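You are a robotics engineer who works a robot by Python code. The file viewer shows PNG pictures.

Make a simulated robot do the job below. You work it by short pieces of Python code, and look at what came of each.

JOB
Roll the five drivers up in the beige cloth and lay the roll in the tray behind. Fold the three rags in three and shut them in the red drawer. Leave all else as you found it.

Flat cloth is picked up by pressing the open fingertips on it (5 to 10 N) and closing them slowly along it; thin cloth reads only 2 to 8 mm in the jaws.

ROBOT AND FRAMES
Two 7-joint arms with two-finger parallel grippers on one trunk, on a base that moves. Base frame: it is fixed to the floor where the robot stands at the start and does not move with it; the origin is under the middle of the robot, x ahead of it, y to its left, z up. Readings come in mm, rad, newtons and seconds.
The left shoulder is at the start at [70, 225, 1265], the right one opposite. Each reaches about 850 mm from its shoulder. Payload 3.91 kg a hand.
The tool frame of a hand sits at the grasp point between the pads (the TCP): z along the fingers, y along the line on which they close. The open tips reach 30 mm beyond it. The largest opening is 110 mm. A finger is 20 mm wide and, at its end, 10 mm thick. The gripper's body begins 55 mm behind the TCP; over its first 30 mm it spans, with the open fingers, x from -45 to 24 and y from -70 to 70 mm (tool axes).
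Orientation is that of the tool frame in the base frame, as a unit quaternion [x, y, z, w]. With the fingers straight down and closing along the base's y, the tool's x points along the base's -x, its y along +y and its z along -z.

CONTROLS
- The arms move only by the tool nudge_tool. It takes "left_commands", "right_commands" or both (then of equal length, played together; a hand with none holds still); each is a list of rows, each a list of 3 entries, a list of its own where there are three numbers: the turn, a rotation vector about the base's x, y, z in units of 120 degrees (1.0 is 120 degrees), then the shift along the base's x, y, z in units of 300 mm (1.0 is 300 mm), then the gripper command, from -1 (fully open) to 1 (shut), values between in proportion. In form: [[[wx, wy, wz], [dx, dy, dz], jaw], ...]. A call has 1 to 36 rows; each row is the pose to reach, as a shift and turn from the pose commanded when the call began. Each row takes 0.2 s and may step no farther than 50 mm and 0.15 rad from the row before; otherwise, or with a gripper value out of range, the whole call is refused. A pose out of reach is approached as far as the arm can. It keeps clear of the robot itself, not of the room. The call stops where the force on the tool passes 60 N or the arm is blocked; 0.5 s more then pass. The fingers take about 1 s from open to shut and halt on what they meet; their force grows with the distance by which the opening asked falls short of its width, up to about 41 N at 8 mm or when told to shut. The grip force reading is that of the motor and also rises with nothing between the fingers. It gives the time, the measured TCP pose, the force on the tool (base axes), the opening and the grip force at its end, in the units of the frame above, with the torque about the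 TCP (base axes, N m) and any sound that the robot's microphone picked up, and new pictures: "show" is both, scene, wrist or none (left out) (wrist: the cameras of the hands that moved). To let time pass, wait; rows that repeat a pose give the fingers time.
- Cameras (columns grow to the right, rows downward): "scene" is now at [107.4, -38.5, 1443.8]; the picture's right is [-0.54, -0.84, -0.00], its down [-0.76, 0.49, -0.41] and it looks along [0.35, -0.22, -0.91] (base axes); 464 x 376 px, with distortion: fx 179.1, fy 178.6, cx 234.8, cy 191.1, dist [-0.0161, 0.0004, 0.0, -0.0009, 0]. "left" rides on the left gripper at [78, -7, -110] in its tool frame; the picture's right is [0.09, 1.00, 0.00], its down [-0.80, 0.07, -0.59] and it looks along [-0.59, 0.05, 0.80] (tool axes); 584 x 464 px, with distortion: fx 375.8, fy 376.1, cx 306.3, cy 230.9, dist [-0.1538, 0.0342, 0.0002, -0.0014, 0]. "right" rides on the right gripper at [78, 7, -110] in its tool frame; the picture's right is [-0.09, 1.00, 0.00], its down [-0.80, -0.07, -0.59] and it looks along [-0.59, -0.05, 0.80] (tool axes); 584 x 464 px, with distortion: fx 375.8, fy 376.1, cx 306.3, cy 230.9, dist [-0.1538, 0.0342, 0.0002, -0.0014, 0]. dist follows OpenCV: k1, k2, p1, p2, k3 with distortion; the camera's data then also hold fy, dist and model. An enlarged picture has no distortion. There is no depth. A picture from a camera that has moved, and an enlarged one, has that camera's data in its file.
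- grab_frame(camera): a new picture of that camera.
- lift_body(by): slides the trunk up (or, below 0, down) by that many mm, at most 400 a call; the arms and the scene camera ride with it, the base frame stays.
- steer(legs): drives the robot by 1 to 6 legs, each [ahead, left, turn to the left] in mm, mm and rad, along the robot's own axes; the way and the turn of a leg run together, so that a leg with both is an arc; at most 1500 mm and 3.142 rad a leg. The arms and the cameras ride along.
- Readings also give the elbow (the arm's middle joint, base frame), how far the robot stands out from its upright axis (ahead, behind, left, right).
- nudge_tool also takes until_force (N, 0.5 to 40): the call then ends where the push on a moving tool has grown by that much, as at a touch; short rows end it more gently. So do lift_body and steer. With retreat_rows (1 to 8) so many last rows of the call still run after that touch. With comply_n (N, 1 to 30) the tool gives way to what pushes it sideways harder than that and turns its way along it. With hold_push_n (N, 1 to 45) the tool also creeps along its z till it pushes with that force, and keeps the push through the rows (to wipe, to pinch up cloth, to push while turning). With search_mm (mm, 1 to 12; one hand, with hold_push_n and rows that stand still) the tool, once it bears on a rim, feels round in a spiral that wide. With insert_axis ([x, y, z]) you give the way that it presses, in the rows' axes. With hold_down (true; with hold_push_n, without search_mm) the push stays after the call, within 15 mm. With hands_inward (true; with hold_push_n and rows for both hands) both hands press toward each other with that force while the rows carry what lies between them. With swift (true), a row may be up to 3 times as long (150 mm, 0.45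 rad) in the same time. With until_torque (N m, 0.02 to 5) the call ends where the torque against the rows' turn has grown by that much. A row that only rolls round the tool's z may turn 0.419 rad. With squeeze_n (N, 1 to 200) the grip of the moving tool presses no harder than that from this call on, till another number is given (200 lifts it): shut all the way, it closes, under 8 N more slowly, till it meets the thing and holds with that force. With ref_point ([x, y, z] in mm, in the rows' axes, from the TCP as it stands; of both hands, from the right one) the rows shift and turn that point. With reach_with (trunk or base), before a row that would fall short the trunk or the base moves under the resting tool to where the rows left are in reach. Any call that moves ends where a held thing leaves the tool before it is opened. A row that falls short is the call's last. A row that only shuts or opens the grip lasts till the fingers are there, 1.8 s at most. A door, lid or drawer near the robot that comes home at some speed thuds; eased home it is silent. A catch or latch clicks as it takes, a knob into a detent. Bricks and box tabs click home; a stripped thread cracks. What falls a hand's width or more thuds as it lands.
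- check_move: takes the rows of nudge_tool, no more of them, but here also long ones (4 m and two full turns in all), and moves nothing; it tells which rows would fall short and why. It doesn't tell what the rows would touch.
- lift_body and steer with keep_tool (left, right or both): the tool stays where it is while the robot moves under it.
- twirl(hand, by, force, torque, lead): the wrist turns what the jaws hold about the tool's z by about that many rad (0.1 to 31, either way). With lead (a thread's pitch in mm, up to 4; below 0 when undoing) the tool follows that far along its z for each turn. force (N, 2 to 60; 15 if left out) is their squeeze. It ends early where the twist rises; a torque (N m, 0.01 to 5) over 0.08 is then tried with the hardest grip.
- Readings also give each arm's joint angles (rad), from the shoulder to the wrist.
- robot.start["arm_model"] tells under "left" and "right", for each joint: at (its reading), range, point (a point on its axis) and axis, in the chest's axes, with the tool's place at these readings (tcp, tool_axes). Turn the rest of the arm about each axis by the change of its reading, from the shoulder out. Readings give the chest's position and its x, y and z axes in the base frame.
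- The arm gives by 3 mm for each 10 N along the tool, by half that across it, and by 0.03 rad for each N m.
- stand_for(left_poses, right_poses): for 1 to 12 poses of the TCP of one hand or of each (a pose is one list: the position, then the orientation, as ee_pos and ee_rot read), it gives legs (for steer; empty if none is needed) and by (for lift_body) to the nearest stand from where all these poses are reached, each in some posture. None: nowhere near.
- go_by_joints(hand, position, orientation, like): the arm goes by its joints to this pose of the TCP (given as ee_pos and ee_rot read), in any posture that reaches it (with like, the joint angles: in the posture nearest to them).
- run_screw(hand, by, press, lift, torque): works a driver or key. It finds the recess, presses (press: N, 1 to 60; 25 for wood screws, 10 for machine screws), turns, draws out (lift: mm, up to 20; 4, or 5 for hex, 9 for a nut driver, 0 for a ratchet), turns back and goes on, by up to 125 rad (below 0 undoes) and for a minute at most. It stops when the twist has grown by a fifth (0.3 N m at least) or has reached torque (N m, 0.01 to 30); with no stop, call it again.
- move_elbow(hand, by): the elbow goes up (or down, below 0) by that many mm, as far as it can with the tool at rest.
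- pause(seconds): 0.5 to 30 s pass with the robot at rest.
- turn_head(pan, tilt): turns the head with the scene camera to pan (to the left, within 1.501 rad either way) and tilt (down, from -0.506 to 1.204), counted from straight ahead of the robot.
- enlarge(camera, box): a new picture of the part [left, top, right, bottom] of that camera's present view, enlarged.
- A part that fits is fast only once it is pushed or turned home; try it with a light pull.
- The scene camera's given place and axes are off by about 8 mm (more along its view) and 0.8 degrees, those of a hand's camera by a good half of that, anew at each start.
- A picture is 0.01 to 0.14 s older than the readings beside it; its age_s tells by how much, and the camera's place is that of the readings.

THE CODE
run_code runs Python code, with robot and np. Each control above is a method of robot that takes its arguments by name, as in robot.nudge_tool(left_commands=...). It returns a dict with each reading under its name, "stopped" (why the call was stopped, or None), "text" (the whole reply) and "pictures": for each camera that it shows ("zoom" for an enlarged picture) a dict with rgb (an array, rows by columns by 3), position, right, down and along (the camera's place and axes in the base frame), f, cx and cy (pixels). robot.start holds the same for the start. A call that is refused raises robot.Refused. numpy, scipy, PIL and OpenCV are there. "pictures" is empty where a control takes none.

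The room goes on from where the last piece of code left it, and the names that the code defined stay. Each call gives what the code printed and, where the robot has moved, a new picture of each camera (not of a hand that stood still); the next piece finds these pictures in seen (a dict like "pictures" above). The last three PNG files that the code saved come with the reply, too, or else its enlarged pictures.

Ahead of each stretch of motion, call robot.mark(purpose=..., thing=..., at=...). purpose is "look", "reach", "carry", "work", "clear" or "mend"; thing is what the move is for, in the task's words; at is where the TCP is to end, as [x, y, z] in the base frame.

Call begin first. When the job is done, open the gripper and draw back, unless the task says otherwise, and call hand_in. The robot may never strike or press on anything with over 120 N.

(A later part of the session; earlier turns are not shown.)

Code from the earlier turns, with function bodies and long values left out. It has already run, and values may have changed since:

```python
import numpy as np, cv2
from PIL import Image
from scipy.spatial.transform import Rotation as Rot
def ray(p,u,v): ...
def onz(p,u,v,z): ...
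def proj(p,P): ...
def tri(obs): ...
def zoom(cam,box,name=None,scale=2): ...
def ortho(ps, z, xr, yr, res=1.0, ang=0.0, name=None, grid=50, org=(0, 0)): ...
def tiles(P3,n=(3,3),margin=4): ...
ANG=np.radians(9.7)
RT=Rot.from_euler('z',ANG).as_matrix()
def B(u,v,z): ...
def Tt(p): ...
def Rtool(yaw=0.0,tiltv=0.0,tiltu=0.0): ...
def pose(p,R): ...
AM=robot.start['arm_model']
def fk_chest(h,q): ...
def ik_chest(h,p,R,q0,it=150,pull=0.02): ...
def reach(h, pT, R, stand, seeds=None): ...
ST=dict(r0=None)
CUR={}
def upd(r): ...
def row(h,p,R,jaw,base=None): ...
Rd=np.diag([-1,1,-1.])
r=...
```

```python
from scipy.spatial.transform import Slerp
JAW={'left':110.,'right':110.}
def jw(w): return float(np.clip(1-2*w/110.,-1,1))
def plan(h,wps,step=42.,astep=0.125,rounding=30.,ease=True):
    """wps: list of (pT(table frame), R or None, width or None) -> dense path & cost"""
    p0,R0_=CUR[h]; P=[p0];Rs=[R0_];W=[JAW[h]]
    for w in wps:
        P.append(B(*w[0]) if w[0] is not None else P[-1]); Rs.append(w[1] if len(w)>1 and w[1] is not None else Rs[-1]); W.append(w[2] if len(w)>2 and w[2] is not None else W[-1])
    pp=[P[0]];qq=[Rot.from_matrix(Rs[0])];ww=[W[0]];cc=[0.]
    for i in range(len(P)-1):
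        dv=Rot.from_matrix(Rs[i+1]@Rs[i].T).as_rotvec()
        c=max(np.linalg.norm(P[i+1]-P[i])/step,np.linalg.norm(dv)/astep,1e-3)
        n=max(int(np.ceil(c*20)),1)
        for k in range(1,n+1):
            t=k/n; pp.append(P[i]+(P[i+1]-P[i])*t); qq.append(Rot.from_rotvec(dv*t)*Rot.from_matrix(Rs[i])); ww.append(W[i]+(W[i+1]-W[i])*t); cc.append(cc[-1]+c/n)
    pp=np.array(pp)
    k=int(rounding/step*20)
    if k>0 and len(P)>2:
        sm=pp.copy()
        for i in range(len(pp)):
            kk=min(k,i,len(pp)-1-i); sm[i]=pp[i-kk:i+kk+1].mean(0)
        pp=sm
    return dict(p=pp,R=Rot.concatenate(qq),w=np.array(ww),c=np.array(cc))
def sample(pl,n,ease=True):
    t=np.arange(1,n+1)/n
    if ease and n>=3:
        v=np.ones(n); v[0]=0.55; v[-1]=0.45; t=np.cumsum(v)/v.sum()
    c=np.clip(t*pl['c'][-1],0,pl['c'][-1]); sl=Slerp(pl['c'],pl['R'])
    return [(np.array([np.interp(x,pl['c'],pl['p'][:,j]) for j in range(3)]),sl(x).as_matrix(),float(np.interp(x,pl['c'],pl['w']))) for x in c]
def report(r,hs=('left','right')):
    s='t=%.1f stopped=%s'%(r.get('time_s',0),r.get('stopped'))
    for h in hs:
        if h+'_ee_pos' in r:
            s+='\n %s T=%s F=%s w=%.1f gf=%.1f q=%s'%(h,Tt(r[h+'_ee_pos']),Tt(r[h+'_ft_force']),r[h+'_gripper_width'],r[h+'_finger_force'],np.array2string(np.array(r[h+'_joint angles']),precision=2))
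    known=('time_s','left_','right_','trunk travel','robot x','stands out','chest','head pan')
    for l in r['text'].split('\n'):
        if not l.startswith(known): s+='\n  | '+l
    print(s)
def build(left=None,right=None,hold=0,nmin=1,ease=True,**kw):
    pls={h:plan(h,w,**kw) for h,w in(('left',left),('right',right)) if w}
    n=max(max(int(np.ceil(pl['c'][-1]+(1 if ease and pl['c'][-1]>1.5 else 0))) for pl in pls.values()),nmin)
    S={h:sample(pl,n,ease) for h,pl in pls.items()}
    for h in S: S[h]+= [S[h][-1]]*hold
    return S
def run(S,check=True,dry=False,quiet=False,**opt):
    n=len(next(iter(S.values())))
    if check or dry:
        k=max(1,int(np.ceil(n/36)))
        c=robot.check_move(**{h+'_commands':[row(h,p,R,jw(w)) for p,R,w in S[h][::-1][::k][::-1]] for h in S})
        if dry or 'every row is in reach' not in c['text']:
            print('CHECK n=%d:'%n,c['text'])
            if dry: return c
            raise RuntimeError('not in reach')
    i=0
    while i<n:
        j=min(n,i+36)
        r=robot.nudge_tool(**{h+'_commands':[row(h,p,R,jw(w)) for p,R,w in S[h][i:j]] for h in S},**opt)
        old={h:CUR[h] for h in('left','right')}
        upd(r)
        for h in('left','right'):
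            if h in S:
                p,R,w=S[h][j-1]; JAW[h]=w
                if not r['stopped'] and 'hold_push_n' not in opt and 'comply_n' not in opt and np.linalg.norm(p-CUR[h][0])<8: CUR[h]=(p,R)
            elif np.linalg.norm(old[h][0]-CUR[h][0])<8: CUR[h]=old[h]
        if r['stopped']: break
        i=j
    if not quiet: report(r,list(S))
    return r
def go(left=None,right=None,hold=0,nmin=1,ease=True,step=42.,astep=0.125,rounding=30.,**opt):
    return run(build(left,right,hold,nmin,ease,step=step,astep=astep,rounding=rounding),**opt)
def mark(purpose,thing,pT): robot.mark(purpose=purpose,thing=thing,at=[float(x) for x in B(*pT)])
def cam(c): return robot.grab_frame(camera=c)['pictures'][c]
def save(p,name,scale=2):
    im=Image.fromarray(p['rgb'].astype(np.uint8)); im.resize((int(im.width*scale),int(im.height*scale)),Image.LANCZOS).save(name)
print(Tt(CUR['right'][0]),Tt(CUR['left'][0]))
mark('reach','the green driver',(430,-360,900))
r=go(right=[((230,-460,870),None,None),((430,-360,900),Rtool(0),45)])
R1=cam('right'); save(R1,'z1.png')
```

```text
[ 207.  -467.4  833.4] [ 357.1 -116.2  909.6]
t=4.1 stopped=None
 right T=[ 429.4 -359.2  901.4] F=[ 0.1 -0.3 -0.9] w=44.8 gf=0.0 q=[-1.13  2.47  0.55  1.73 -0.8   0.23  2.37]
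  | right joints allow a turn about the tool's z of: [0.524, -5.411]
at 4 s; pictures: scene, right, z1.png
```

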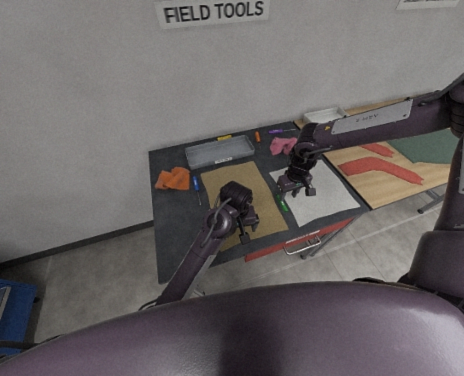

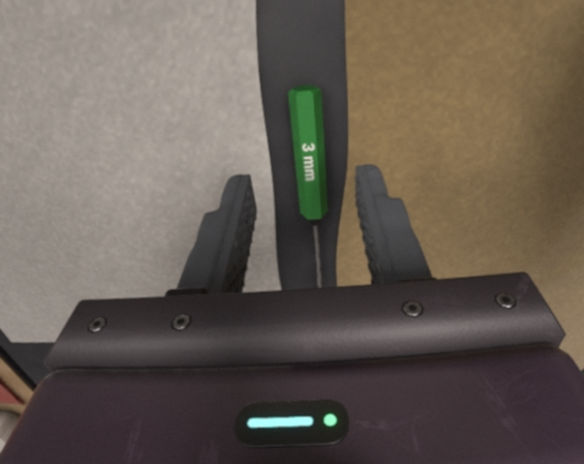

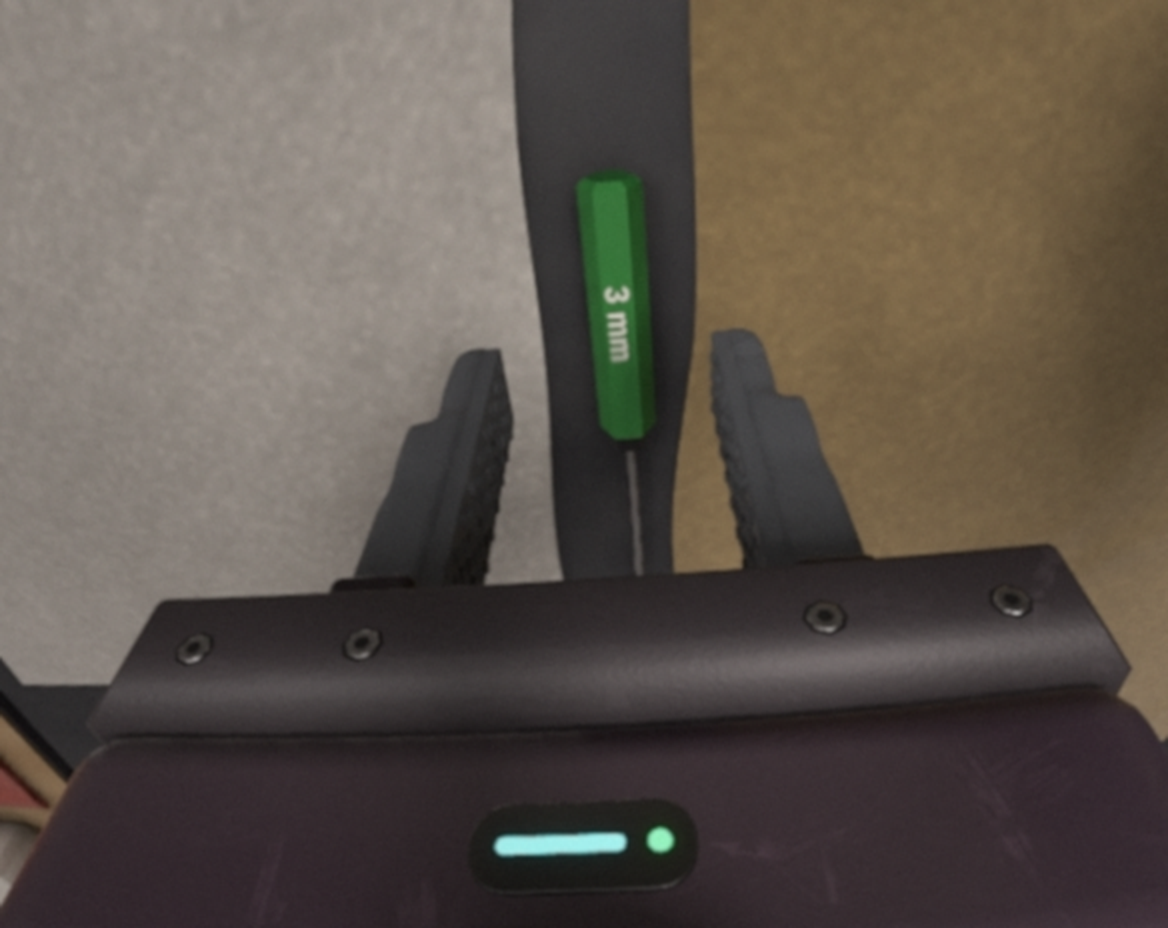

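```python
Zg=zoom('scene',[262,180,302,220],'z1.png')
Zr=zoom('right',[230,60,390,290],'z2.png',1)
print(Zg['rgb'].shape,Zr['rgb'].shape)
L1=cam('left')
Zl=zoom('left',[0,0,292,300],'z3.png',1)
print(robot.grab_frame(camera='scene')['text'])
```

```text
(380, 464, 3) (462, 584, 3)
taken
at 4 s; pictures: z1.png, z2.png, z3.png
```

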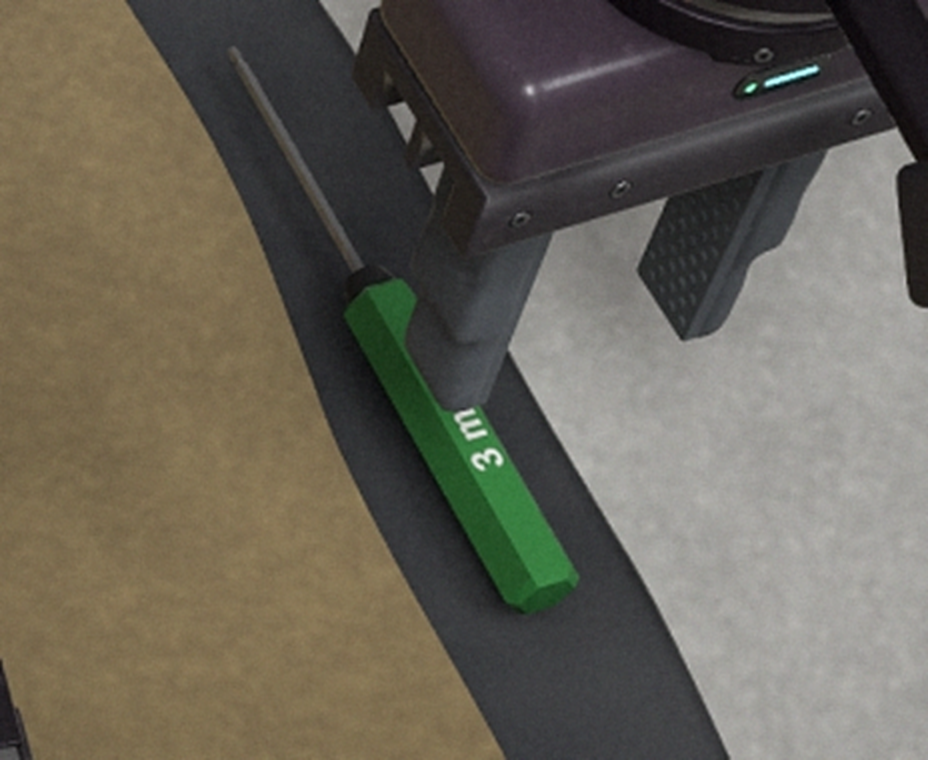

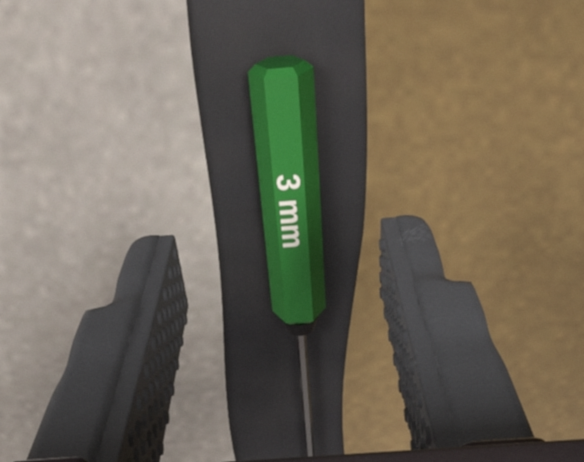

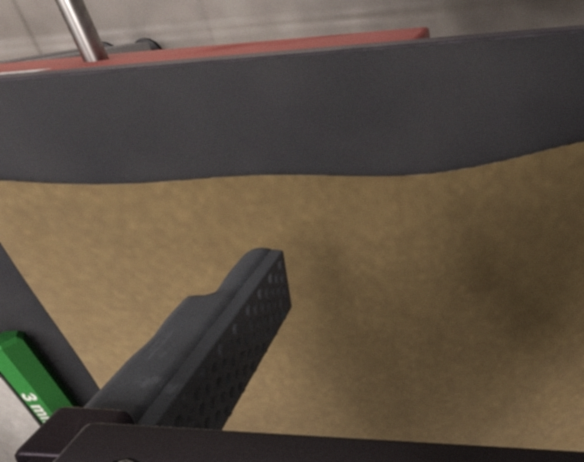

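```python
for obs in ([(Zr,288,182),(Zl,28,398)],[(Zr,288,182),(Zg,487/2,457/2)],[(Zl,28,398),(Zg,487/2,457/2)],[(Zr,288,182),(Zl,28,398),(Zg,487/2,457/2)]):
    X,e=tri(obs); print(Tt(X),e)
# fingertip check for right camera
p,R=np.array(ST['last']['right_ee_pos']),Rot.from_quat(ST['last']['right_ee_rot']).as_matrix()
for s in(-1,1):
    for x in (10,-10):
        P=p+R@np.array([x,s*22.4,30]); print(s,x,proj(Zr,P),proj(Zg,P)*2)
for z in (800,805,810):
    print(z,[Tt(onz(Zr,u,v,z-8)) for u,v in((249,72),(313,68),(271,312),(326,308))])
```

```text
[ 432.3 -359.2  821.5] [np.float64(3.0), np.float64(3.0)]
[ 444.1 -359.4  798.1] [np.float64(1.5), np.float64(1.5)]
[ 422.  -341.9  834.7] [np.float64(3.0), np.float64(3.0)]
[ 432.6 -355.8  819.9] [np.float64(4.3), np.float64(4.9), np.float64(6.5)]
-1 10 [[173.9 217.8]] [[713.8 334.5]]
-1 -10 [[189.7 297.7]] [[666. 259.]]
1 10 [[388.  200.4]] [[519.2 392.2]]
1 -10 [[388.4 282.8]] [[473.9 314.9]]
800 [array([ 413.3, -368. ,  792. ]), array([ 413.8, -349.3,  792. ]), array([ 497.5, -369.9,  792. ]), array([ 497.6, -350. ,  792. ])]
805 [array([ 411.9, -367.6,  797. ]), array([ 412.4, -349.4,  797. ]), array([ 494.2, -369.5,  797. ]), array([ 494.2, -350.1,  797. ])]
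810 [array([ 410.5, -367.2,  802. ]), array([ 411. , -349.4,  802. ]), array([ 490.9, -369.1,  802. ]), array([ 490.9, -350.2,  802. ])]
at 4 s; pictures: none, as the robot has not moved
```

```python
mark('reach','the green driver',(421,-358,825))
r=go(right=[((421,-358,850),Rtool(0),30)])
R2=cam('right'); Zr2=zoom('right',[180,60,440,290],'z2.png',2)
X,e=tri([(Zr,288,182),(Zl,28,398)]);print(proj(Zr2,X)*2)
```

```text
CHECK n=2: right hand would fall short: row 2 (row 2: joint 1, 2 at its end (1 is at the shoulder); short by 18.0 mm and 0.0 rad; another posture of the arm reaches the last pose; with reach_with the robot looks for a place from which the rows are in reach)
Traceback (most recent call last):
  File "code13", line 3, in <module>
    r=go(right=[((421,-358,850),Rtool(0),30)])
  File "code10", line 71, in go
    return run(build(left,right,hold,nmin,ease,step=step,astep=astep,rounding=rounding),**opt)
  File "code10", line 54, in run
    raise RuntimeError('not in reach')
RuntimeError: not in reach
at 4 s; pictures: scene
```

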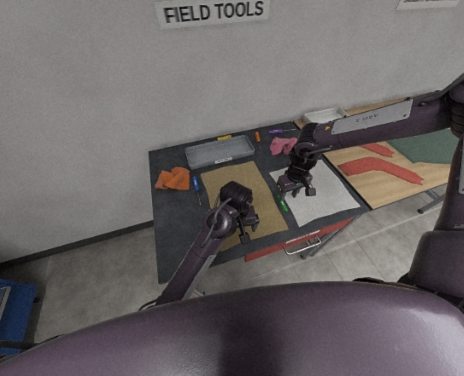

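```python
def chest():
    r=ST['last']; return np.array(r['chest position']),np.array(r['chest axes']).T
def postures(h,pT,R,stand=None,n=60,seed=0):
    if stand is None: c,Rc=chest()
    else: Rc=RT@Rot.from_euler('z',stand[2],degrees=True).as_matrix(); c=B(stand[0]+6,stand[1],stand[3])
    rg=np.array(AM[h]['range']); rs=np.random.RandomState(seed); out=[]
    for i in range(n):
        q,e,a,pts=ik_chest(h,Rc.T@(B(*pT)-c),Rc.T@R,rs.uniform(rg[:,0],rg[:,1])*0.8,it=60,pull=0.004)
        if e<2 and a<0.01:
            m=np.minimum(q-rg[:,0],rg[:,1]-q).min()
            if all(np.abs(q-o[0]).max()>0.25 for o in out): out.append((q,m,Tt(c+Rc@pts[3])))
    out.sort(key=lambda o:o[2][2]); return out
def showp(o):
    for q,m,e in o: print(np.array2string(q,precision=2),'margin %.2f'%m,'elbow',e)
showp(postures('right',(421,-358,890),Rtool(0)))
print('far, stand B')
for st in((250,-300,0,1265),(250,-300,0,1165)):
  for pT,R in(((950,-275,815),Rtool(90,22)),((915,-530,815),Rtool(90,10)),((935,-442,815),Rtool(-13,25)),((597,-270,820),Rtool(90,0)),((597,-110,820),Rtool(90,0))):
    print(st,pT); showp(postures('right',pT,R,st,n=25))
```

```text
[ 0.21 -0.14  0.37  1.76 -0.56 -1.96  0.02] margin 0.05 elbow [ 117.7 -212.4  978.1]
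[ 1.41  0.94 -1.71  1.64 -1.3  -0.12  2.09] margin 0.16 elbow [ 181.2 -492.2 1231.4]
[ 1.68  0.88 -2.1   1.68 -1.12  0.02  2.18] margin 0.34 elbow [ 196.4 -485.  1277.7]
[-1.09  2.56  0.41  1.75 -0.65  0.26  2.45] margin 0.01 elbow [ 237.  -429.3 1366.8]
far, stand B
(250, -300, 0, 1265) (950, -275, 815)
(250, -300, 0, 1265) (915, -530, 815)
[ 0.67 -0.04  0.05  0.84  0.24 -1.33 -1.83] margin 0.36 elbow [ 526.2 -510.8 1044.4]
[ 0.68  0.07 -0.03  0.83 -0.3  -1.32 -1.28] margin 0.47 elbow [ 527.1 -542.1 1045.8]
[ 0.72  0.12 -0.1   0.77 -0.56 -1.27 -1.02] margin 0.53 elbow [ 536.  -558.  1056.5]
[ 0.74 -0.12  0.14  0.75  0.6  -1.25 -2.21] margin 0.28 elbow [ 539.1 -489.  1059.3]
[ 0.88  0.22 -0.39  0.59 -0.91 -1.03 -0.57] margin 0.56 elbow [ 561.7 -581.9 1092.9]
[ 1.11  0.26 -1.02  0.43 -1.09 -0.52 -0.14] margin 0.38 elbow [ 591.4 -581.8 1143.8]
[ 1.2   0.24 -1.41  0.42 -1.09 -0.22  0.08] margin 0.38 elbow [ 600.3 -575.5 1162.3]
[ 1.43  0.22 -2.31  0.68 -0.78  0.36  0.72] margin 0.26 elbow [ 614.3 -574.6 1211.9]
[ 1.5  -0.16  2.55  0.75  0.6   0.46  2.18] margin 0.01 elbow [ 619.2 -485.2 1228.8]
(250, -300, 0, 1265) (935, -442, 815)
[ 0.58 -0.19 -0.03  0.92  0.36 -1.05 -0.03] margin 0.22 elbow [ 501.5 -466.6 1030.3]
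[ 0.62 -0.28  0.12  0.88  0.55 -0.97 -0.31] margin 0.12 elbow [ 507.3 -440.7 1042.6]
[ 0.7   0.16 -0.51  0.89 -0.5  -0.99  1.13] margin 0.56 elbow [ 528.1 -560.9 1049.3]
(250, -300, 0, 1265) (597, -270, 820)
[ 0.1   0.07 -0.95  1.73  0.64 -1.77 -1.25] margin 0.23 elbow [ 364.6 -526.5  968.1]
[ 0.17  0.07 -1.05  1.7   0.92 -1.81 -1.44] margin 0.20 elbow [ 384.6 -527.9  971.6]
[-0.07 -0.19 -0.43  1.69 -0.97 -1.81 -0.18] margin 0.19 elbow [ 322.9 -456.5  972.5]
[-0.06 -0.29 -0.33  1.63 -1.25 -1.88 -0.01] margin 0.11 elbow [ 325.3 -430.7  979.5]
[ 1.55 -0.01 -2.18  1.69 -0.96 -0.09  1.68] margin 0.38 elbow [ 622.7 -502.  1249.2]
(250, -300, 0, 1265) (597, -110, 820)
[ 0.24 -0.35 -1.05  1.23  0.52 -1.66 -1.  ] margin 0.05 elbow [ 400.1 -402.6 1000.9]
[ 0.27 -0.38 -0.78  1.17 -0.78 -1.66  0.05] margin 0.02 elbow [ 411.7 -398.7 1006.4]
(250, -300, 0, 1165) (950, -275, 815)
[ 0.88 -0.35 -0.33  0.66  0.39 -1.22 -1.48] margin 0.05 elbow [ 550.6 -412.4 1002.7]
[ 0.98 -0.19 -0.55  0.64 -0.47 -1.2  -0.57] margin 0.22 elbow [ 576.1 -456.8 1017.1]
[ 1.13 -0.17 -0.75  0.47 -0.77 -1.01 -0.2 ] margin 0.23 elbow [ 594.8 -457.1 1054.5]
[ 1.44 -0.38 -2.32  0.26 -0.93  0.34  0.93] margin 0.03 elbow [ 592.9 -398.6 1116.9]
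(250, -300, 0, 1165) (915, -530, 815)
[ 0.67  0.01  0.04  1.11 -0.13 -1.61 -1.48] margin 0.39 elbow [ 526.6 -526.6  944.5]
[ 0.72 -0.03 -0.07  1.04  0.64 -1.59 -2.14] margin 0.37 elbow [ 537.  -511.9  954.8]
[ 0.76  0.06  0.1   0.98 -0.82 -1.57 -0.87] margin 0.43 elbow [ 543.4 -543.9  962.3]
[ 0.88 -0.14  0.05  0.81  1.21 -1.43 -2.72] margin 0.26 elbow [ 565.3 -482.2  992.2]
[ 0.89  0.17 -0.06  0.79 -1.24 -1.39 -0.41] margin 0.23 elbow [ 566.7 -572.2  996.8]
[ 1.27 -0.36  1.18  0.71  1.35 -0.44  2.93] margin 0.04 elbow [ 599.3 -432.5 1087.7]
[ 1.3   0.4  -1.27  0.73 -1.33 -0.35  0.22] margin 0.14 elbow [ 598.4 -620.9 1095.9]
[ 1.55  0.39 -1.94  0.86 -1.11  0.14  0.54] margin 0.35 elbow [ 607.3 -619.5 1153. ]
[ 1.78 -0.24  2.56  1.02  0.69  0.48  2.14] margin 0.01 elbow [ 614.1 -461.9 1211.7]
(250, -300, 0, 1165) (935, -442, 815)
[ 0.59 -0.13 -0.16  1.18  0.43 -1.34 -0.01] margin 0.27 elbow [ 506.4 -481.3  931. ]
[ 0.66 -0.28 -0.02  1.09  0.85 -1.22 -0.5 ] margin 0.13 elbow [ 516.7 -440.6  950.7]
[ 0.72  0.14 -0.32  1.11 -0.78 -1.25  1.26] margin 0.55 elbow [ 534.3 -559.5  955.1]
(250, -300, 0, 1165) (597, -270, 820)
[ 1.45  0.16 -1.72  1.82 -1.43 -0.16  1.66] margin 0.03 elbow [ 619.8 -551.3 1126.2]
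[ 1.81  0.04 -2.07  1.89 -1.03  0.09  1.81] margin 0.44 elbow [ 617.  -516.3 1229.5]
(250, -300, 0, 1165) (597, -110, 820)
[ 1.42 -0.38 -1.71  1.2  -1.44 -0.1   1.58] margin 0.02 elbow [ 591.2 -392.6 1123.4]
at 4 s; pictures: none, as the robot has not moved
```

```python
def joints(h,pT,R,like):
    r=robot.go_by_joints(hand=h,position=[float(x) for x in B(*pT)],orientation=[float(x) for x in Rot.from_matrix(R).as_quat()],like=[float(x) for x in like])
    old=dict(CUR); upd(r); report(r,[h]); return r
mark('reach','the green driver',(415,-358,897))
r=joints('right',(415,-358,897),Rtool(0,8),[0.21,-0.05,0.2,1.76,-0.2,-1.85,0.02])
print(r['text'])
```

```text
Traceback (most recent call last):
  File "code15", line 6, in <module>
    r=joints('right',(415,-358,897),Rtool(0,8),[0.21,-0.05,0.2,1.76,-0.2,-1.85,0.02])
  File "code15", line 3, in joints
    r=robot.go_by_joints(hand=h,position=[float(x) for x in B(*pT)],orientation=[float(x) for x in Rot.from_matrix(R).as_quat()],like=[float(x) for x in like])
Refused: it found no way there; nothing moved
at 4 s; pictures: scene
```

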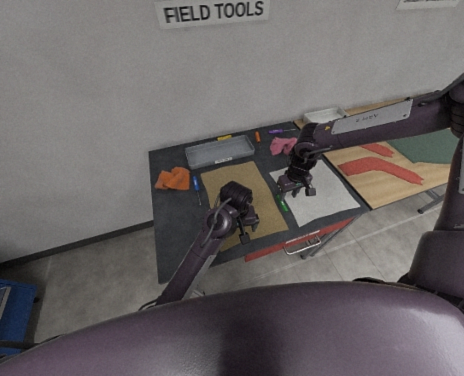

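```python
def fkT(h,q):
    c,Rc=chest(); p,R,pts,ax=fk_chest(h,q); return Tt(c+Rc@p),Rc@R,np.array([Tt(c+Rc@x) for x in pts])
q0=CUR['rightq']
for q1 in ([0.21,-0.05,0.2,1.76,-0.2,-1.85,0.02],[1.68,0.88,-2.1,1.68,-1.12,0.02,2.18]):
    for t in np.linspace(0,1,11):
        p,R,pts=fkT('right',q0+(np.array(q1)-q0)*t); print('%.1f'%t,p,(RT.T@R[:,2]*100),pts[3])
    print()
# self motion from here, elbow down
c,Rc=chest()
def selfmotion(h,q,p,R,sgn,n=60):
    rg=np.array(AM[h]['range']); prev=None; out=[]
    for i in range(n):
        pp,RR,pts,axs=fk_chest(h,q); J=np.vstack([np.cross(axs,pp-pts).T/300,axs.T])
        nv=np.linalg.svd(J)[2][-1]
        if prev is None:
            dz=(fk_chest(h,q+1e-3*nv)[2][3][2]-pts[3][2]); nv=nv*np.sign(dz)*sgn
        elif nv@prev<0: nv=-nv
        prev=nv; q=q+0.1*nv
        for k in range(3):
            pp,RR,pts,axs=fk_chest(h,q); J=np.vstack([np.cross(axs,pp-pts).T/300,axs.T])
            q=q+np.linalg.pinv(J)@np.r_[(p-pp)/300,Rot.from_matrix(R@RR.T).as_rotvec()]
        out.append((q.copy(),np.minimum(q-rg[:,0],rg[:,1]-q).min(),Tt(c+Rc@pts[3])))
    return out
p,R,_,_=fk_chest('right',q0)
showp(selfmotion('right',q0,p,R,-1,90)[::4])
```

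```text
0.0 [ 427.4 -356.6  903.1] [   0.1   -0.1 -100. ] [ 225.6 -446.2 1354.3]
0.1 [ 466.9 -444.6  946.8] [ 28.9  -7.5 -95.4] [ 159.5 -490.8 1354.7]
0.2 [ 477.3 -529.8  987.9] [ 49.7 -20.9 -84.2] [  91.5 -519.9 1333.9]
0.3 [ 462.2 -603.7 1014.9] [ 59.5 -37.4 -71.2] [  30.5 -532.4 1292.9]
0.4 [ 431.1 -657.6 1020.1] [ 58.5 -53.2 -61.2] [ -15.8 -528.2 1235.8]
0.5 [ 397.1 -684.1 1001.5] [ 49.7 -64.6 -58. ] [ -41.5 -507.9 1169.4]
0.6 [ 373.1 -677.9  964.6] [ 37.3 -68.7 -62.4] [ -44.1 -473.  1102. ]
0.7 [ 368.6 -637.4  921.5] [ 25.8 -63.6 -72.8] [ -24.5 -425.7 1042.3]
0.8 [ 385.9 -564.7  887.7] [ 17.9 -49.2 -85.2] [  13.4 -368.4  998.1]
0.9 [ 419.4 -466.1  878.7] [ 13.8 -27.2 -95.2] [  62.7 -304.1  975.2]
1.0 [ 456.9 -351.3  904.6] [ 11.5  -0.7 -99.3] [ 114.8 -236.   976.5]

0.0 [ 427.4 -356.6  903.1] [   0.1   -0.1 -100. ] [ 225.6 -446.2 1354.3]
0.1 [ 407.9 -489.9  954.4] [  6.1 -13.7 -98.9] [ 161.8 -475.2 1388.7]
0.2 [ 356.  -577.8  980.4] [  7.8 -18.6 -98. ] [  95.  -497.2 1395.1]
0.3 [ 300.9 -615.6  970.1] [  8.3 -15.  -98.5] [  38.  -513.1 1374.8]
0.4 [ 267.6 -607.2  932.3] [  9.5  -5.  -99.4] [   1.3 -523.8 1335.1]
0.5 [ 266.  -563.2  886.9] [ 11.    8.1 -99.1] [  -8.8 -530.  1287. ]
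0.6 [ 290.1 -498.2  852.5] [ 10.8  20.5 -97.3] [   8.4 -531.8 1243.1]
0.7 [ 325.7 -429.3  837.7] [  7.9  28.4 -95.6] [  47.9 -528.9 1214.8]
0.8 [ 360.6 -373.8  841. ] [  3.1  28.5 -95.8] [ 100.3 -520.6 1210.1]
0.9 [ 391.1 -346.5  857.9] [ -0.5  19.  -98.2] [ 153.9 -506.1 1231.8]
1.0 [ 420.6 -356.2  889.2] [   0.1   -0.2 -100. ] [ 197.3 -484.4 1277.9]

[-1.16  2.44  0.61  1.72 -0.85  0.21  2.34] margin -0.01 elbow [ 221.6 -453.2 1345.4]
[-1.31  2.32  0.87  1.69 -1.04  0.11  2.24] margin -0.16 elbow [ 207.  -474.4 1308.4]
[-1.5   2.25  1.14  1.66 -1.2   0.01  2.16] margin -0.35 elbow [ 194.9 -486.2 1272. ]
[-1.7   2.21  1.43  1.63 -1.33 -0.1   2.1 ] margin -0.55 elbow [ 185.2 -490.7 1237.3]
[-1.91  2.21  1.72  1.6  -1.45 -0.21  2.05] margin -0.76 elbow [ 177.3 -489.2 1203.3]
[-2.11  2.25  2.02  1.57 -1.58 -0.33  2.01] margin -0.96 elbow [ 171.2 -481.7 1168.7]
[-2.29  2.33  2.3   1.53 -1.71 -0.48  1.98] margin -1.14 elbow [ 167.6 -466.7 1132.9]
[-2.42  2.45  2.56  1.49 -1.87 -0.65  1.97] margin -1.27 elbow [ 168.1 -442.5 1097.7]
[-2.5   2.6   2.8   1.43 -2.06 -0.83  2.  ] margin -1.35 elbow [ 174.9 -409.5 1068.1]
[-2.52  2.75  2.99  1.36 -2.29 -1.01  2.1 ] margin -1.37 elbow [ 188.5 -373.6 1050.3]
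[-2.5   2.87  3.11  1.28 -2.55 -1.15  2.28] margin -1.35 elbow [ 205.3 -342.5 1045.1]
[-2.47  2.97  3.19  1.22 -2.82 -1.23  2.52] margin -1.36 elbow [ 219.8 -318.6 1046.3]
[-2.45  3.04  3.24  1.19 -3.1  -1.26  2.79] margin -1.63 elbow [ 229.5 -298.1 1047.8]
[-2.45  3.12  3.28  1.2  -3.37 -1.24  3.07] margin -1.91 elbow [ 234.4 -276.8 1046.9]
[-2.46  3.21  3.35  1.26 -3.65 -1.18  3.32] margin -2.18 elbow [ 236.3 -251.  1045. ]
[-2.46  3.33  3.47  1.33 -3.91 -1.06  3.52] margin -2.45 elbow [ 239.  -218.3 1047.3]
[-2.42  3.47  3.65  1.41 -4.15 -0.9   3.65] margin -2.69 elbow [ 246.4 -181.  1060.5]
[-2.33  3.61  3.87  1.47 -4.35 -0.71  3.7 ] margin -2.89 elbow [ 258.6 -147.2 1086.6]
[-2.2   3.72  4.12  1.52 -4.52 -0.53  3.7 ] margin -3.06 elbow [ 272.7 -122.9 1121.5]
[-2.03  3.79  4.39  1.56 -4.68 -0.36  3.67] margin -3.21 elbow [ 285.9 -109.  1160.7]
[-1.84  3.81  4.66  1.6  -4.82 -0.21  3.63] margin -3.36 elbow [ 297.2 -104.7 1201.5]
[-1.64  3.8   4.94  1.64 -4.98 -0.08  3.56] margin -3.51 elbow [ 306.  -109.1 1243.3]
[-1.45  3.75  5.2   1.67 -5.14  0.05  3.48] margin -3.68 elbow [ 311.9 -122.5 1285.6]
at 4 s; pictures: none, as the robot has not moved
```

```python
def devi(h,q0,q1):
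    P=np.array([fkT(h,q0+(q1-q0)*t)[0] for t in np.linspace(0,1,21)]); a,b=P[0],P[-1]
    t=np.clip((P-a)@(b-a)/((b-a)@(b-a)),0,1); return np.linalg.norm(P-a-t[:,None]*(b-a),axis=1).max(),P[:,2].min()
for v in(-420,-470,-520,-570):
  for u in (380,420):
    for R,nm in((Rtool(0,10),'y0'),(Rtool(0,10,-15),'out15')):
        o=postures('right',(u,v,920),R,n=20)
        for q,m,e in o:
            if q[5]<-1 and m>0.05: print(u,v,nm,np.array2string(q,precision=2),np.round(devi('right',q0,q)))
```

```text
380 -420 y0 [ 0.04  0.22  0.11  1.94  0.79 -1.94 -1.01] [311. 903.]
380 -420 out15 [ 0.1  -0.11  0.51  1.98 -1.02 -1.84  0.25] [232. 903.]
380 -420 out15 [ 0.1   0.64 -0.39  1.94  1.32 -1.92 -1.03] [297. 903.]
420 -420 out15 [ 0.22 -0.06  0.47  1.83 -1.11 -1.85  0.39] [266. 903.]
420 -420 out15 [ 0.13  0.44 -0.23  1.86  0.9  -1.81 -0.83] [288. 903.]
380 -470 out15 [ 0.07  0.03  0.49  1.94 -0.59 -1.75 -0.11] [216. 903.]
380 -470 out15 [ 0.15 -0.04  0.6   1.91 -0.93 -1.79  0.09] [226. 903.]
380 -470 out15 [-0.02  0.3   0.11  1.95  0.58 -1.75 -0.83] [244. 903.]
420 -470 y0 [ 0.24  0.26  0.13  1.68  0.91 -1.92 -1.2 ] [356. 903.]
420 -470 y0 [ 0.4  -0.12  0.76  1.7  -0.77 -1.9  -0.16] [326. 903.]
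420 -470 out15 [ 0.15  0.11  0.38  1.82 -0.51 -1.73 -0.09] [236. 903.]
420 -470 out15 [ 0.28  0.01  0.57  1.74 -1.12 -1.81  0.31] [256. 903.]
420 -470 out15 [ 0.23  0.49 -0.23  1.71  1.28 -1.85 -1.25] [326. 903.]
380 -520 y0 [ 0.43 -0.08  0.92  1.71 -0.77 -1.92 -0.32] [331. 903.]
380 -520 out15 [ 0.07  0.16  0.41  1.87  0.02 -1.7  -0.62] [234. 903.]
380 -520 out15 [ 0.21  0.04  0.67  1.81 -0.88 -1.75 -0.03] [232. 903.]
380 -520 out15 [ 0.29  0.01  0.76  1.76 -1.16 -1.79  0.15] [243. 903.]
420 -520 y0 [ 0.33  0.3   0.2   1.53  1.   -1.91 -1.4 ] [381. 903.]
420 -520 y0 [ 0.55 -0.04  0.93  1.53 -1.04 -1.92 -0.04] [350. 903.]
420 -520 out15 [ 0.31  0.11  0.6   1.65 -1.02 -1.74  0.18] [250. 903.]
420 -520 out15 [ 0.25  0.39 -0.01  1.62  1.15 -1.76 -1.36] [330. 903.]
380 -570 y0 [ 0.3   0.32  0.37  1.52  0.94 -1.92 -1.5 ] [382. 903.]
380 -570 y0 [ 0.55  0.04  1.04  1.52 -0.97 -1.92 -0.23] [352. 903.]
380 -570 out15 [ 0.26  0.14  0.73  1.68 -0.82 -1.7  -0.13] [244. 903.]
380 -570 out15 [ 0.32  0.13  0.79  1.64 -1.09 -1.72  0.06] [248. 903.]
420 -570 y0 [ 0.44  0.33  0.28  1.36  1.04 -1.87 -1.56] [413. 903.]
420 -570 y0 [ 0.55  0.11  0.89  1.4  -0.85 -1.84 -0.2 ] [350. 903.]
420 -570 y0 [ 0.67  0.12  1.03  1.29 -1.29 -1.93  0.12] [371. 903.]
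420 -570 out15 [ 0.3   0.21  0.57  1.58 -0.63 -1.66 -0.18] [252. 903.]
420 -570 out15 [ 0.35  0.22  0.63  1.53 -0.96 -1.67  0.08] [253. 903.]
420 -570 out15 [ 0.41  0.23  0.67  1.47 -1.21 -1.69  0.29] [259. 903.]
420 -570 out15 [ 0.36  0.36  0.12  1.46  1.24 -1.69 -1.62] [371. 903.]
at 4 s; pictures: none, as the robot has not moved
```

```python
c,Rc=chest()
qe,e,a,_=ik_chest('right',Rc.T@(B(415,-358,885)-c),Rc.T@Rtool(0,8),[0.21,-0.1,0.3,1.76,-0.4,-1.85,0.02],pull=0.0)
print(np.array2string(qe,precision=2),e,a)
qm=(q0+qe)/2; qm[3]+=0.25
pm,Rm,pts=fkT('right',qm); print(pm,devi('right',q0,qm),devi('right',qm,qe))
mark('reach','the green driver',(415,-358,885))
r=joints('right',pm,Rm,qm)
r=joints('right',(415,-358,885),Rtool(0,8),qe)
```

```text
[ 0.1  -0.15  0.36  1.87 -0.46 -1.81 -0.09] 1.3923737144427707e-13 2.1977537494242322e-16
[ 420.9 -555.2 1026.7] (np.float64(29.674049249684128), np.float64(903.1455181760784)) (np.float64(92.5023670351706), np.float64(881.5823570572754))
t=7.4 stopped=None
 right T=[ 421.2 -555.1 1026.1] F=[-0.5 -0.4  0.3] w=44.8 gf=0.1 q=[-0.47  1.11  0.45  2.06 -0.65 -0.81  1.1 ]
Traceback (most recent call last):
  File "code18", line 9, in <module>
    r=joints('right',(415,-358,885),Rtool(0,8),qe)
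  File "code15", line 3, in joints
    r=robot.go_by_joints(hand=h,position=[float(x) for x in B(*pT)],orientation=[float(x) for x in Rot.from_matrix(R).as_quat()],like=[float(x) for x in like])
Refused: it found no way there; nothing moved
at 7 s; pictures: scene, right
```

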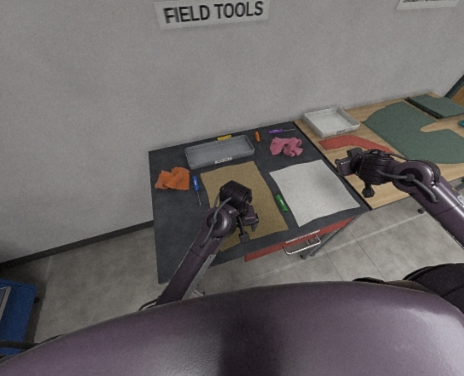

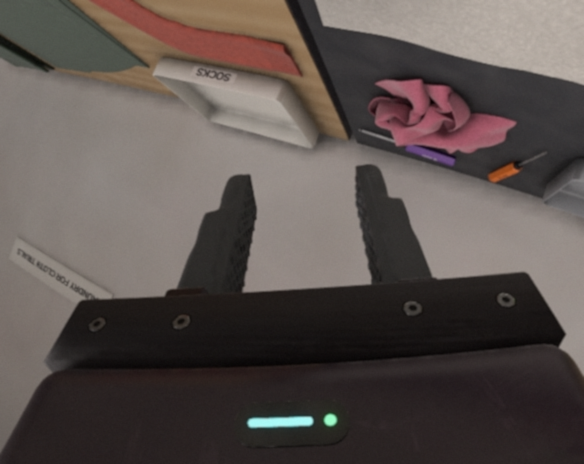

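```python
R3=cam('right'); Zf=zoom('right',[330,60,584,230],'z1.png',2)
for tv in (8,15,25):
    go(right=[((415,-358,885),Rtool(0,tv),32)],dry=True)
    go(right=[((430,-480,920),Rtool(0,35),32),((415,-358,885),Rtool(0,tv),32)],dry=True)
```

```text
CHECK n=8: every row is in reach
CHECK n=10: every row is in reach
CHECK n=7: every row is in reach
CHECK n=9: every row is in reach
CHECK n=7: every row is in reach
CHECK n=9: every row is in reach
at 7 s; pictures: scene, z1.png
```

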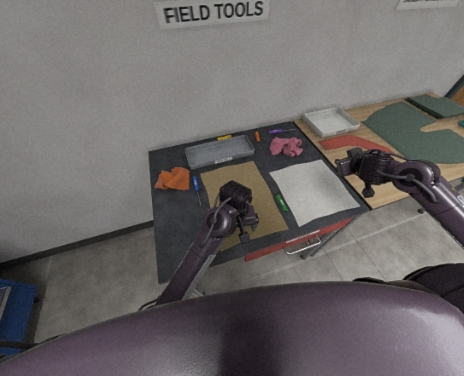

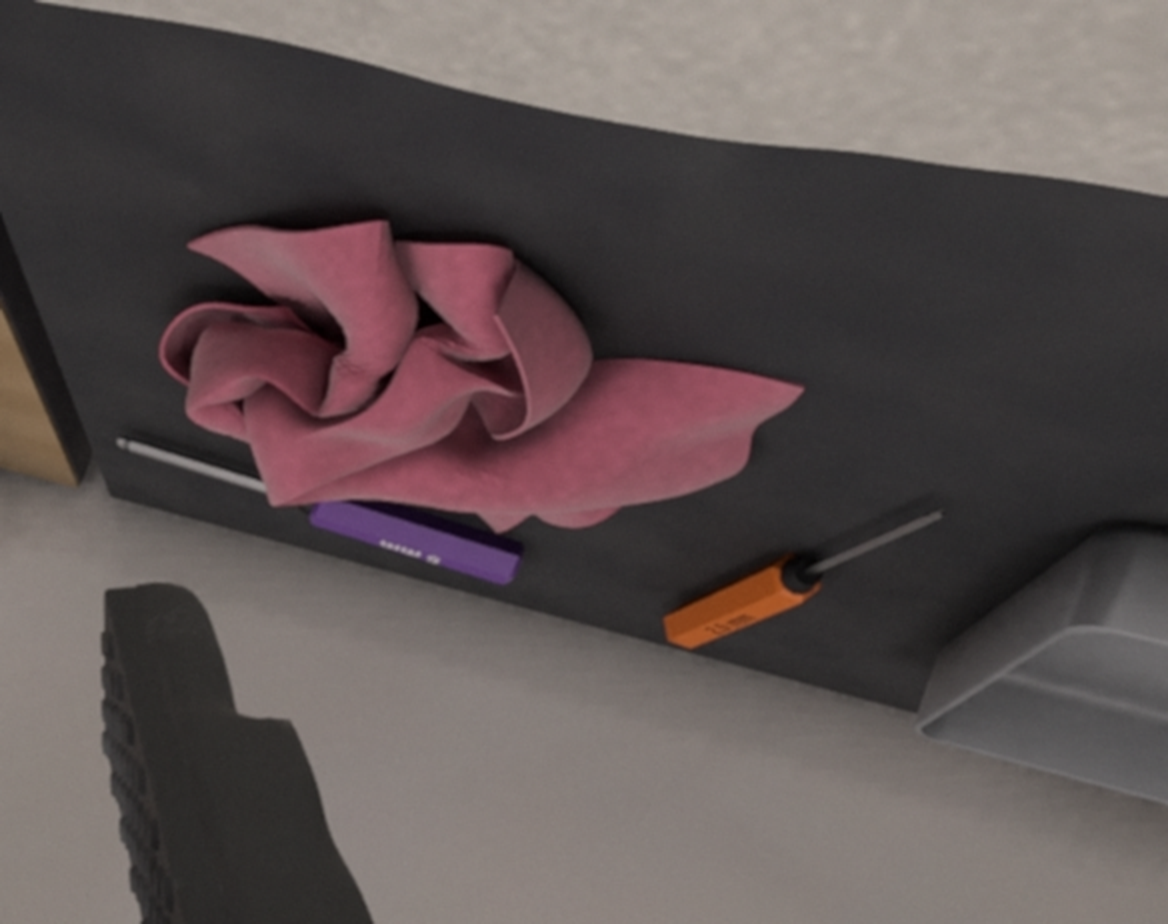

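```python
print(ST['last']['right_elbow'])
mark('reach','the green driver',(420,-358,860))
r=robot.move_elbow(hand='right',by=-140); upd(r); report(r,['right']); print(r['right_elbow'])
go(right=[((425,-420,900),Rtool(0,20),32),((420,-358,860),Rtool(0,8),32)],dry=True)
```

```text
[29.0, -497.0, 1145.0]
t=9.1 stopped=None
 right T=[ 421.1 -556.1 1026.3] F=[-0.5  2.  -0.1] w=44.8 gf=0.0 q=[-0.14  0.5   0.54  2.05 -0.76 -1.02  0.5 ]
[51.0, -378.0, 1007.0]
CHECK n=9: every row is in reach
at 9 s; pictures: scene
```

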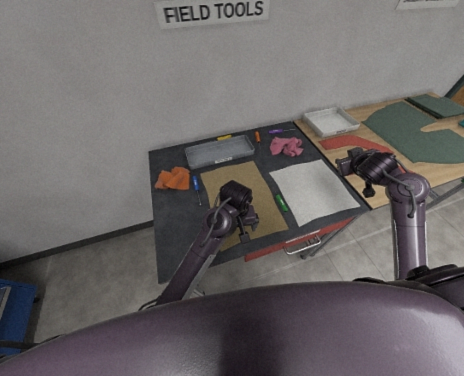

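```python
r=go(right=[((420,-400,900),Rtool(0,20),32),((420,-358,858),Rtool(0,8),32)])
R2=cam('right'); Zr2=zoom('right',[180,60,440,290],'z2.png',2)
```

```text
t=13.4 stopped=None
 right T=[ 420.1 -357.6  858.3] F=[-0.9 -0.1 -0.7] w=32.0 gf=0.1 q=[ 0.04  0.04  0.06  1.81  0.37 -1.74 -0.59]
  | right joints allow a turn about the tool's z of: [0.0, -2.967]
at 13 s; pictures: scene, right, z2.png
```

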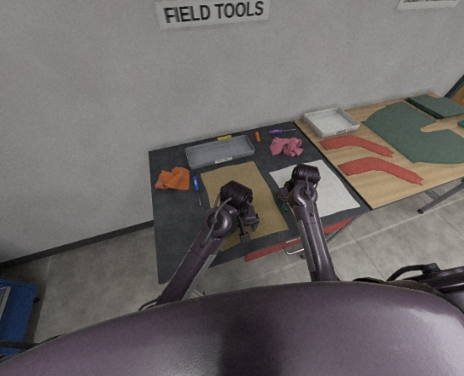

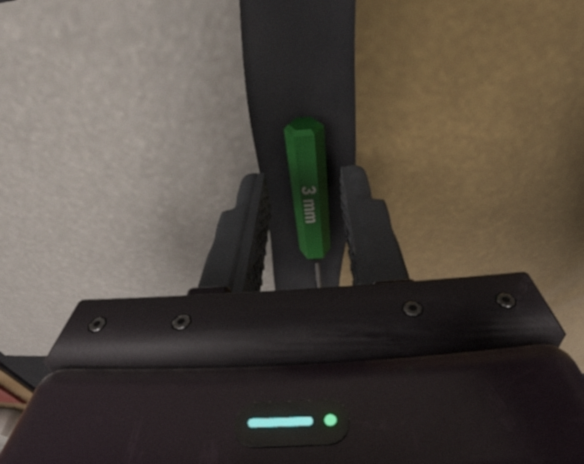

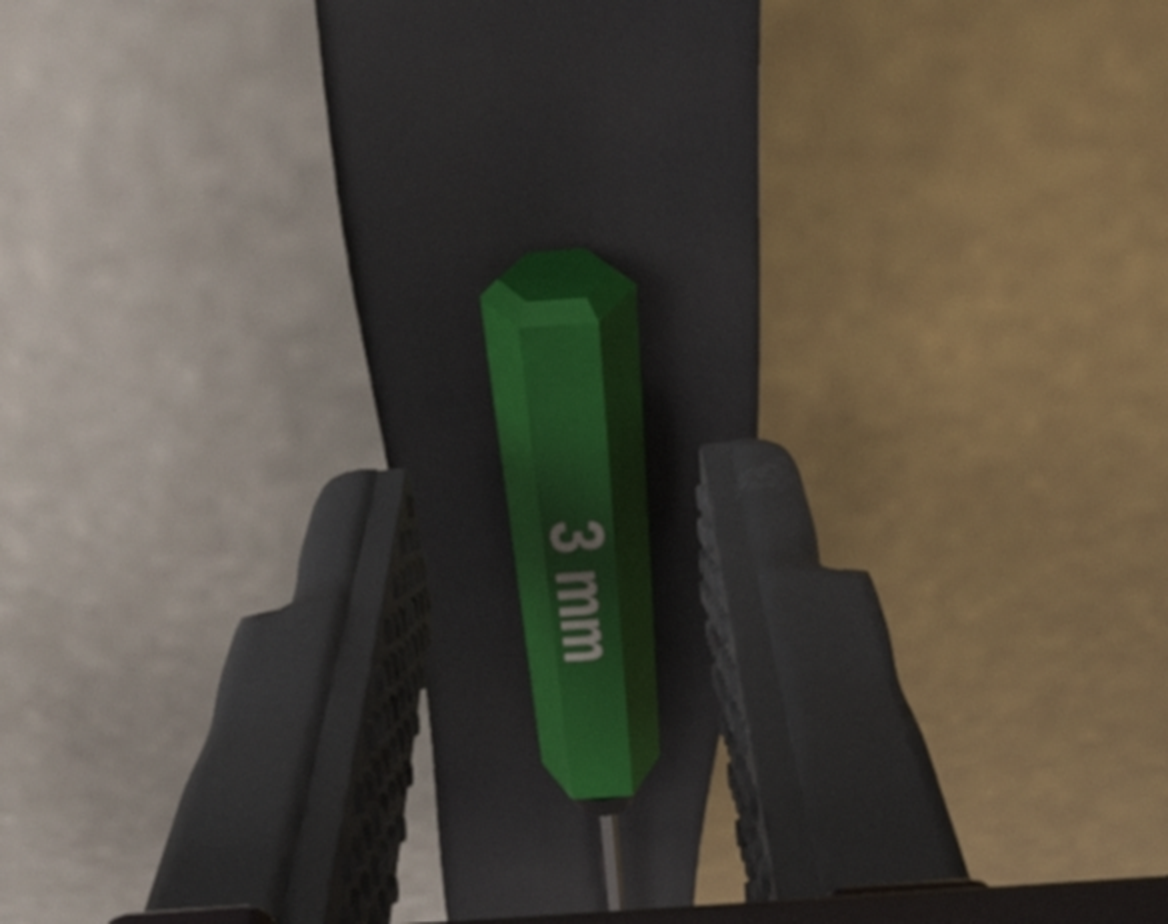

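```python
X,e=tri([(Zr,288,182),(Zr2,577/2,537/2)]);print(Tt(X),e)
X,e=tri([(Zr,281,71),(Zr2,559/2,324/2)]);print(Tt(X),e)
mark('reach','the green driver',(417,-358,822))
r=go(right=[((417,-358,810),Rtool(0,8),28)],step=10,ease=False,until_force=5)
```

```text
[ 437.6 -358.2  816.6] [np.float64(0.6), np.float64(0.6)]
[ 405.4 -357.3  822.1] [np.float64(0.5), np.float64(0.5)]
t=15.3 stopped=stopped in row 4 (right hand): the force on the tool changed by as much as was asked; the commanded pose now lies on the row's line, as far along as the tool got
 right T=[ 418.9 -357.   832.5] F=[-1.   0.8 -0.8] w=28.8 gf=0.1 q=[ 0.03  0.    0.09  1.76  0.36 -1.66 -0.61]
  | right joints allow a turn about the tool's z of: [0.175, -3.665]
  | stopped in row 4 (right hand): the force on the tool changed by as much as was asked; the commanded pose now lies on the row's line, as far along as the tool got
at 15 s; pictures: scene, right
```

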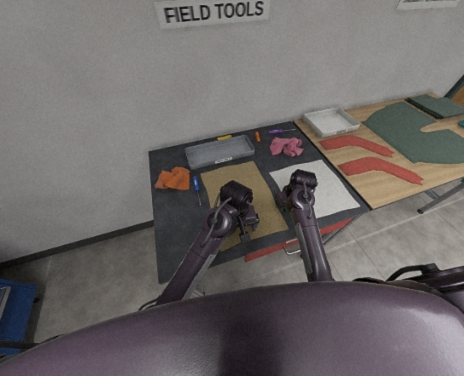

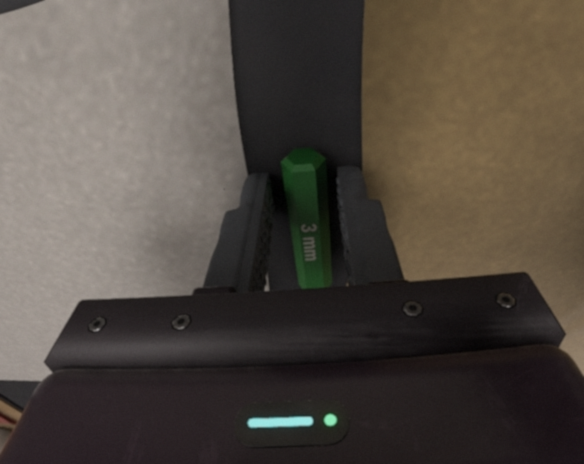

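```python
ZT=800.
def grip(hs,w=0,n=2,**opt):
    S={h:[(CUR[h][0],CUR[h][1],w[h] if isinstance(w,dict) else w)]*n for h in hs}
    return run(S,check=False,**opt)
mark('reach','the green driver',(419,-357,833))
r=grip(['right'],0,1,squeeze_n=25)
mark('carry','the green driver',(419,-357,880))
r=go(right=[((425,-357,880),Rtool(0,8),0)])
T2=tiles([B(300,180,800),B(990,180,800),B(990,-700,800),B(300,-700,800)],(3,3))
ortho(T2,808,(250,1050),(-750,250),1.0,ang=ANG,name='top.png');
```

```text
t=16.6 stopped=None
 right T=[ 418.5 -357.   832.7] F=[-1.1  0.9 -1.3] w=17.2 gf=23.7 q=[ 0.02  0.    0.09  1.76  0.36 -1.66 -0.61]
  | right joints allow a turn about the tool's z of: [0.175, -3.665]
t=17.9 stopped=None
 right T=[ 424.3 -357.1  879.7] F=[ 0.1  0.5 -1.4] w=17.2 gf=23.5 q=[ 0.09  0.13 -0.04  1.82  0.65 -1.81 -0.75]
  | right joints allow a turn about the tool's z of: [0.0, -2.967]
at 18 s; pictures: scene, right, top.png
```

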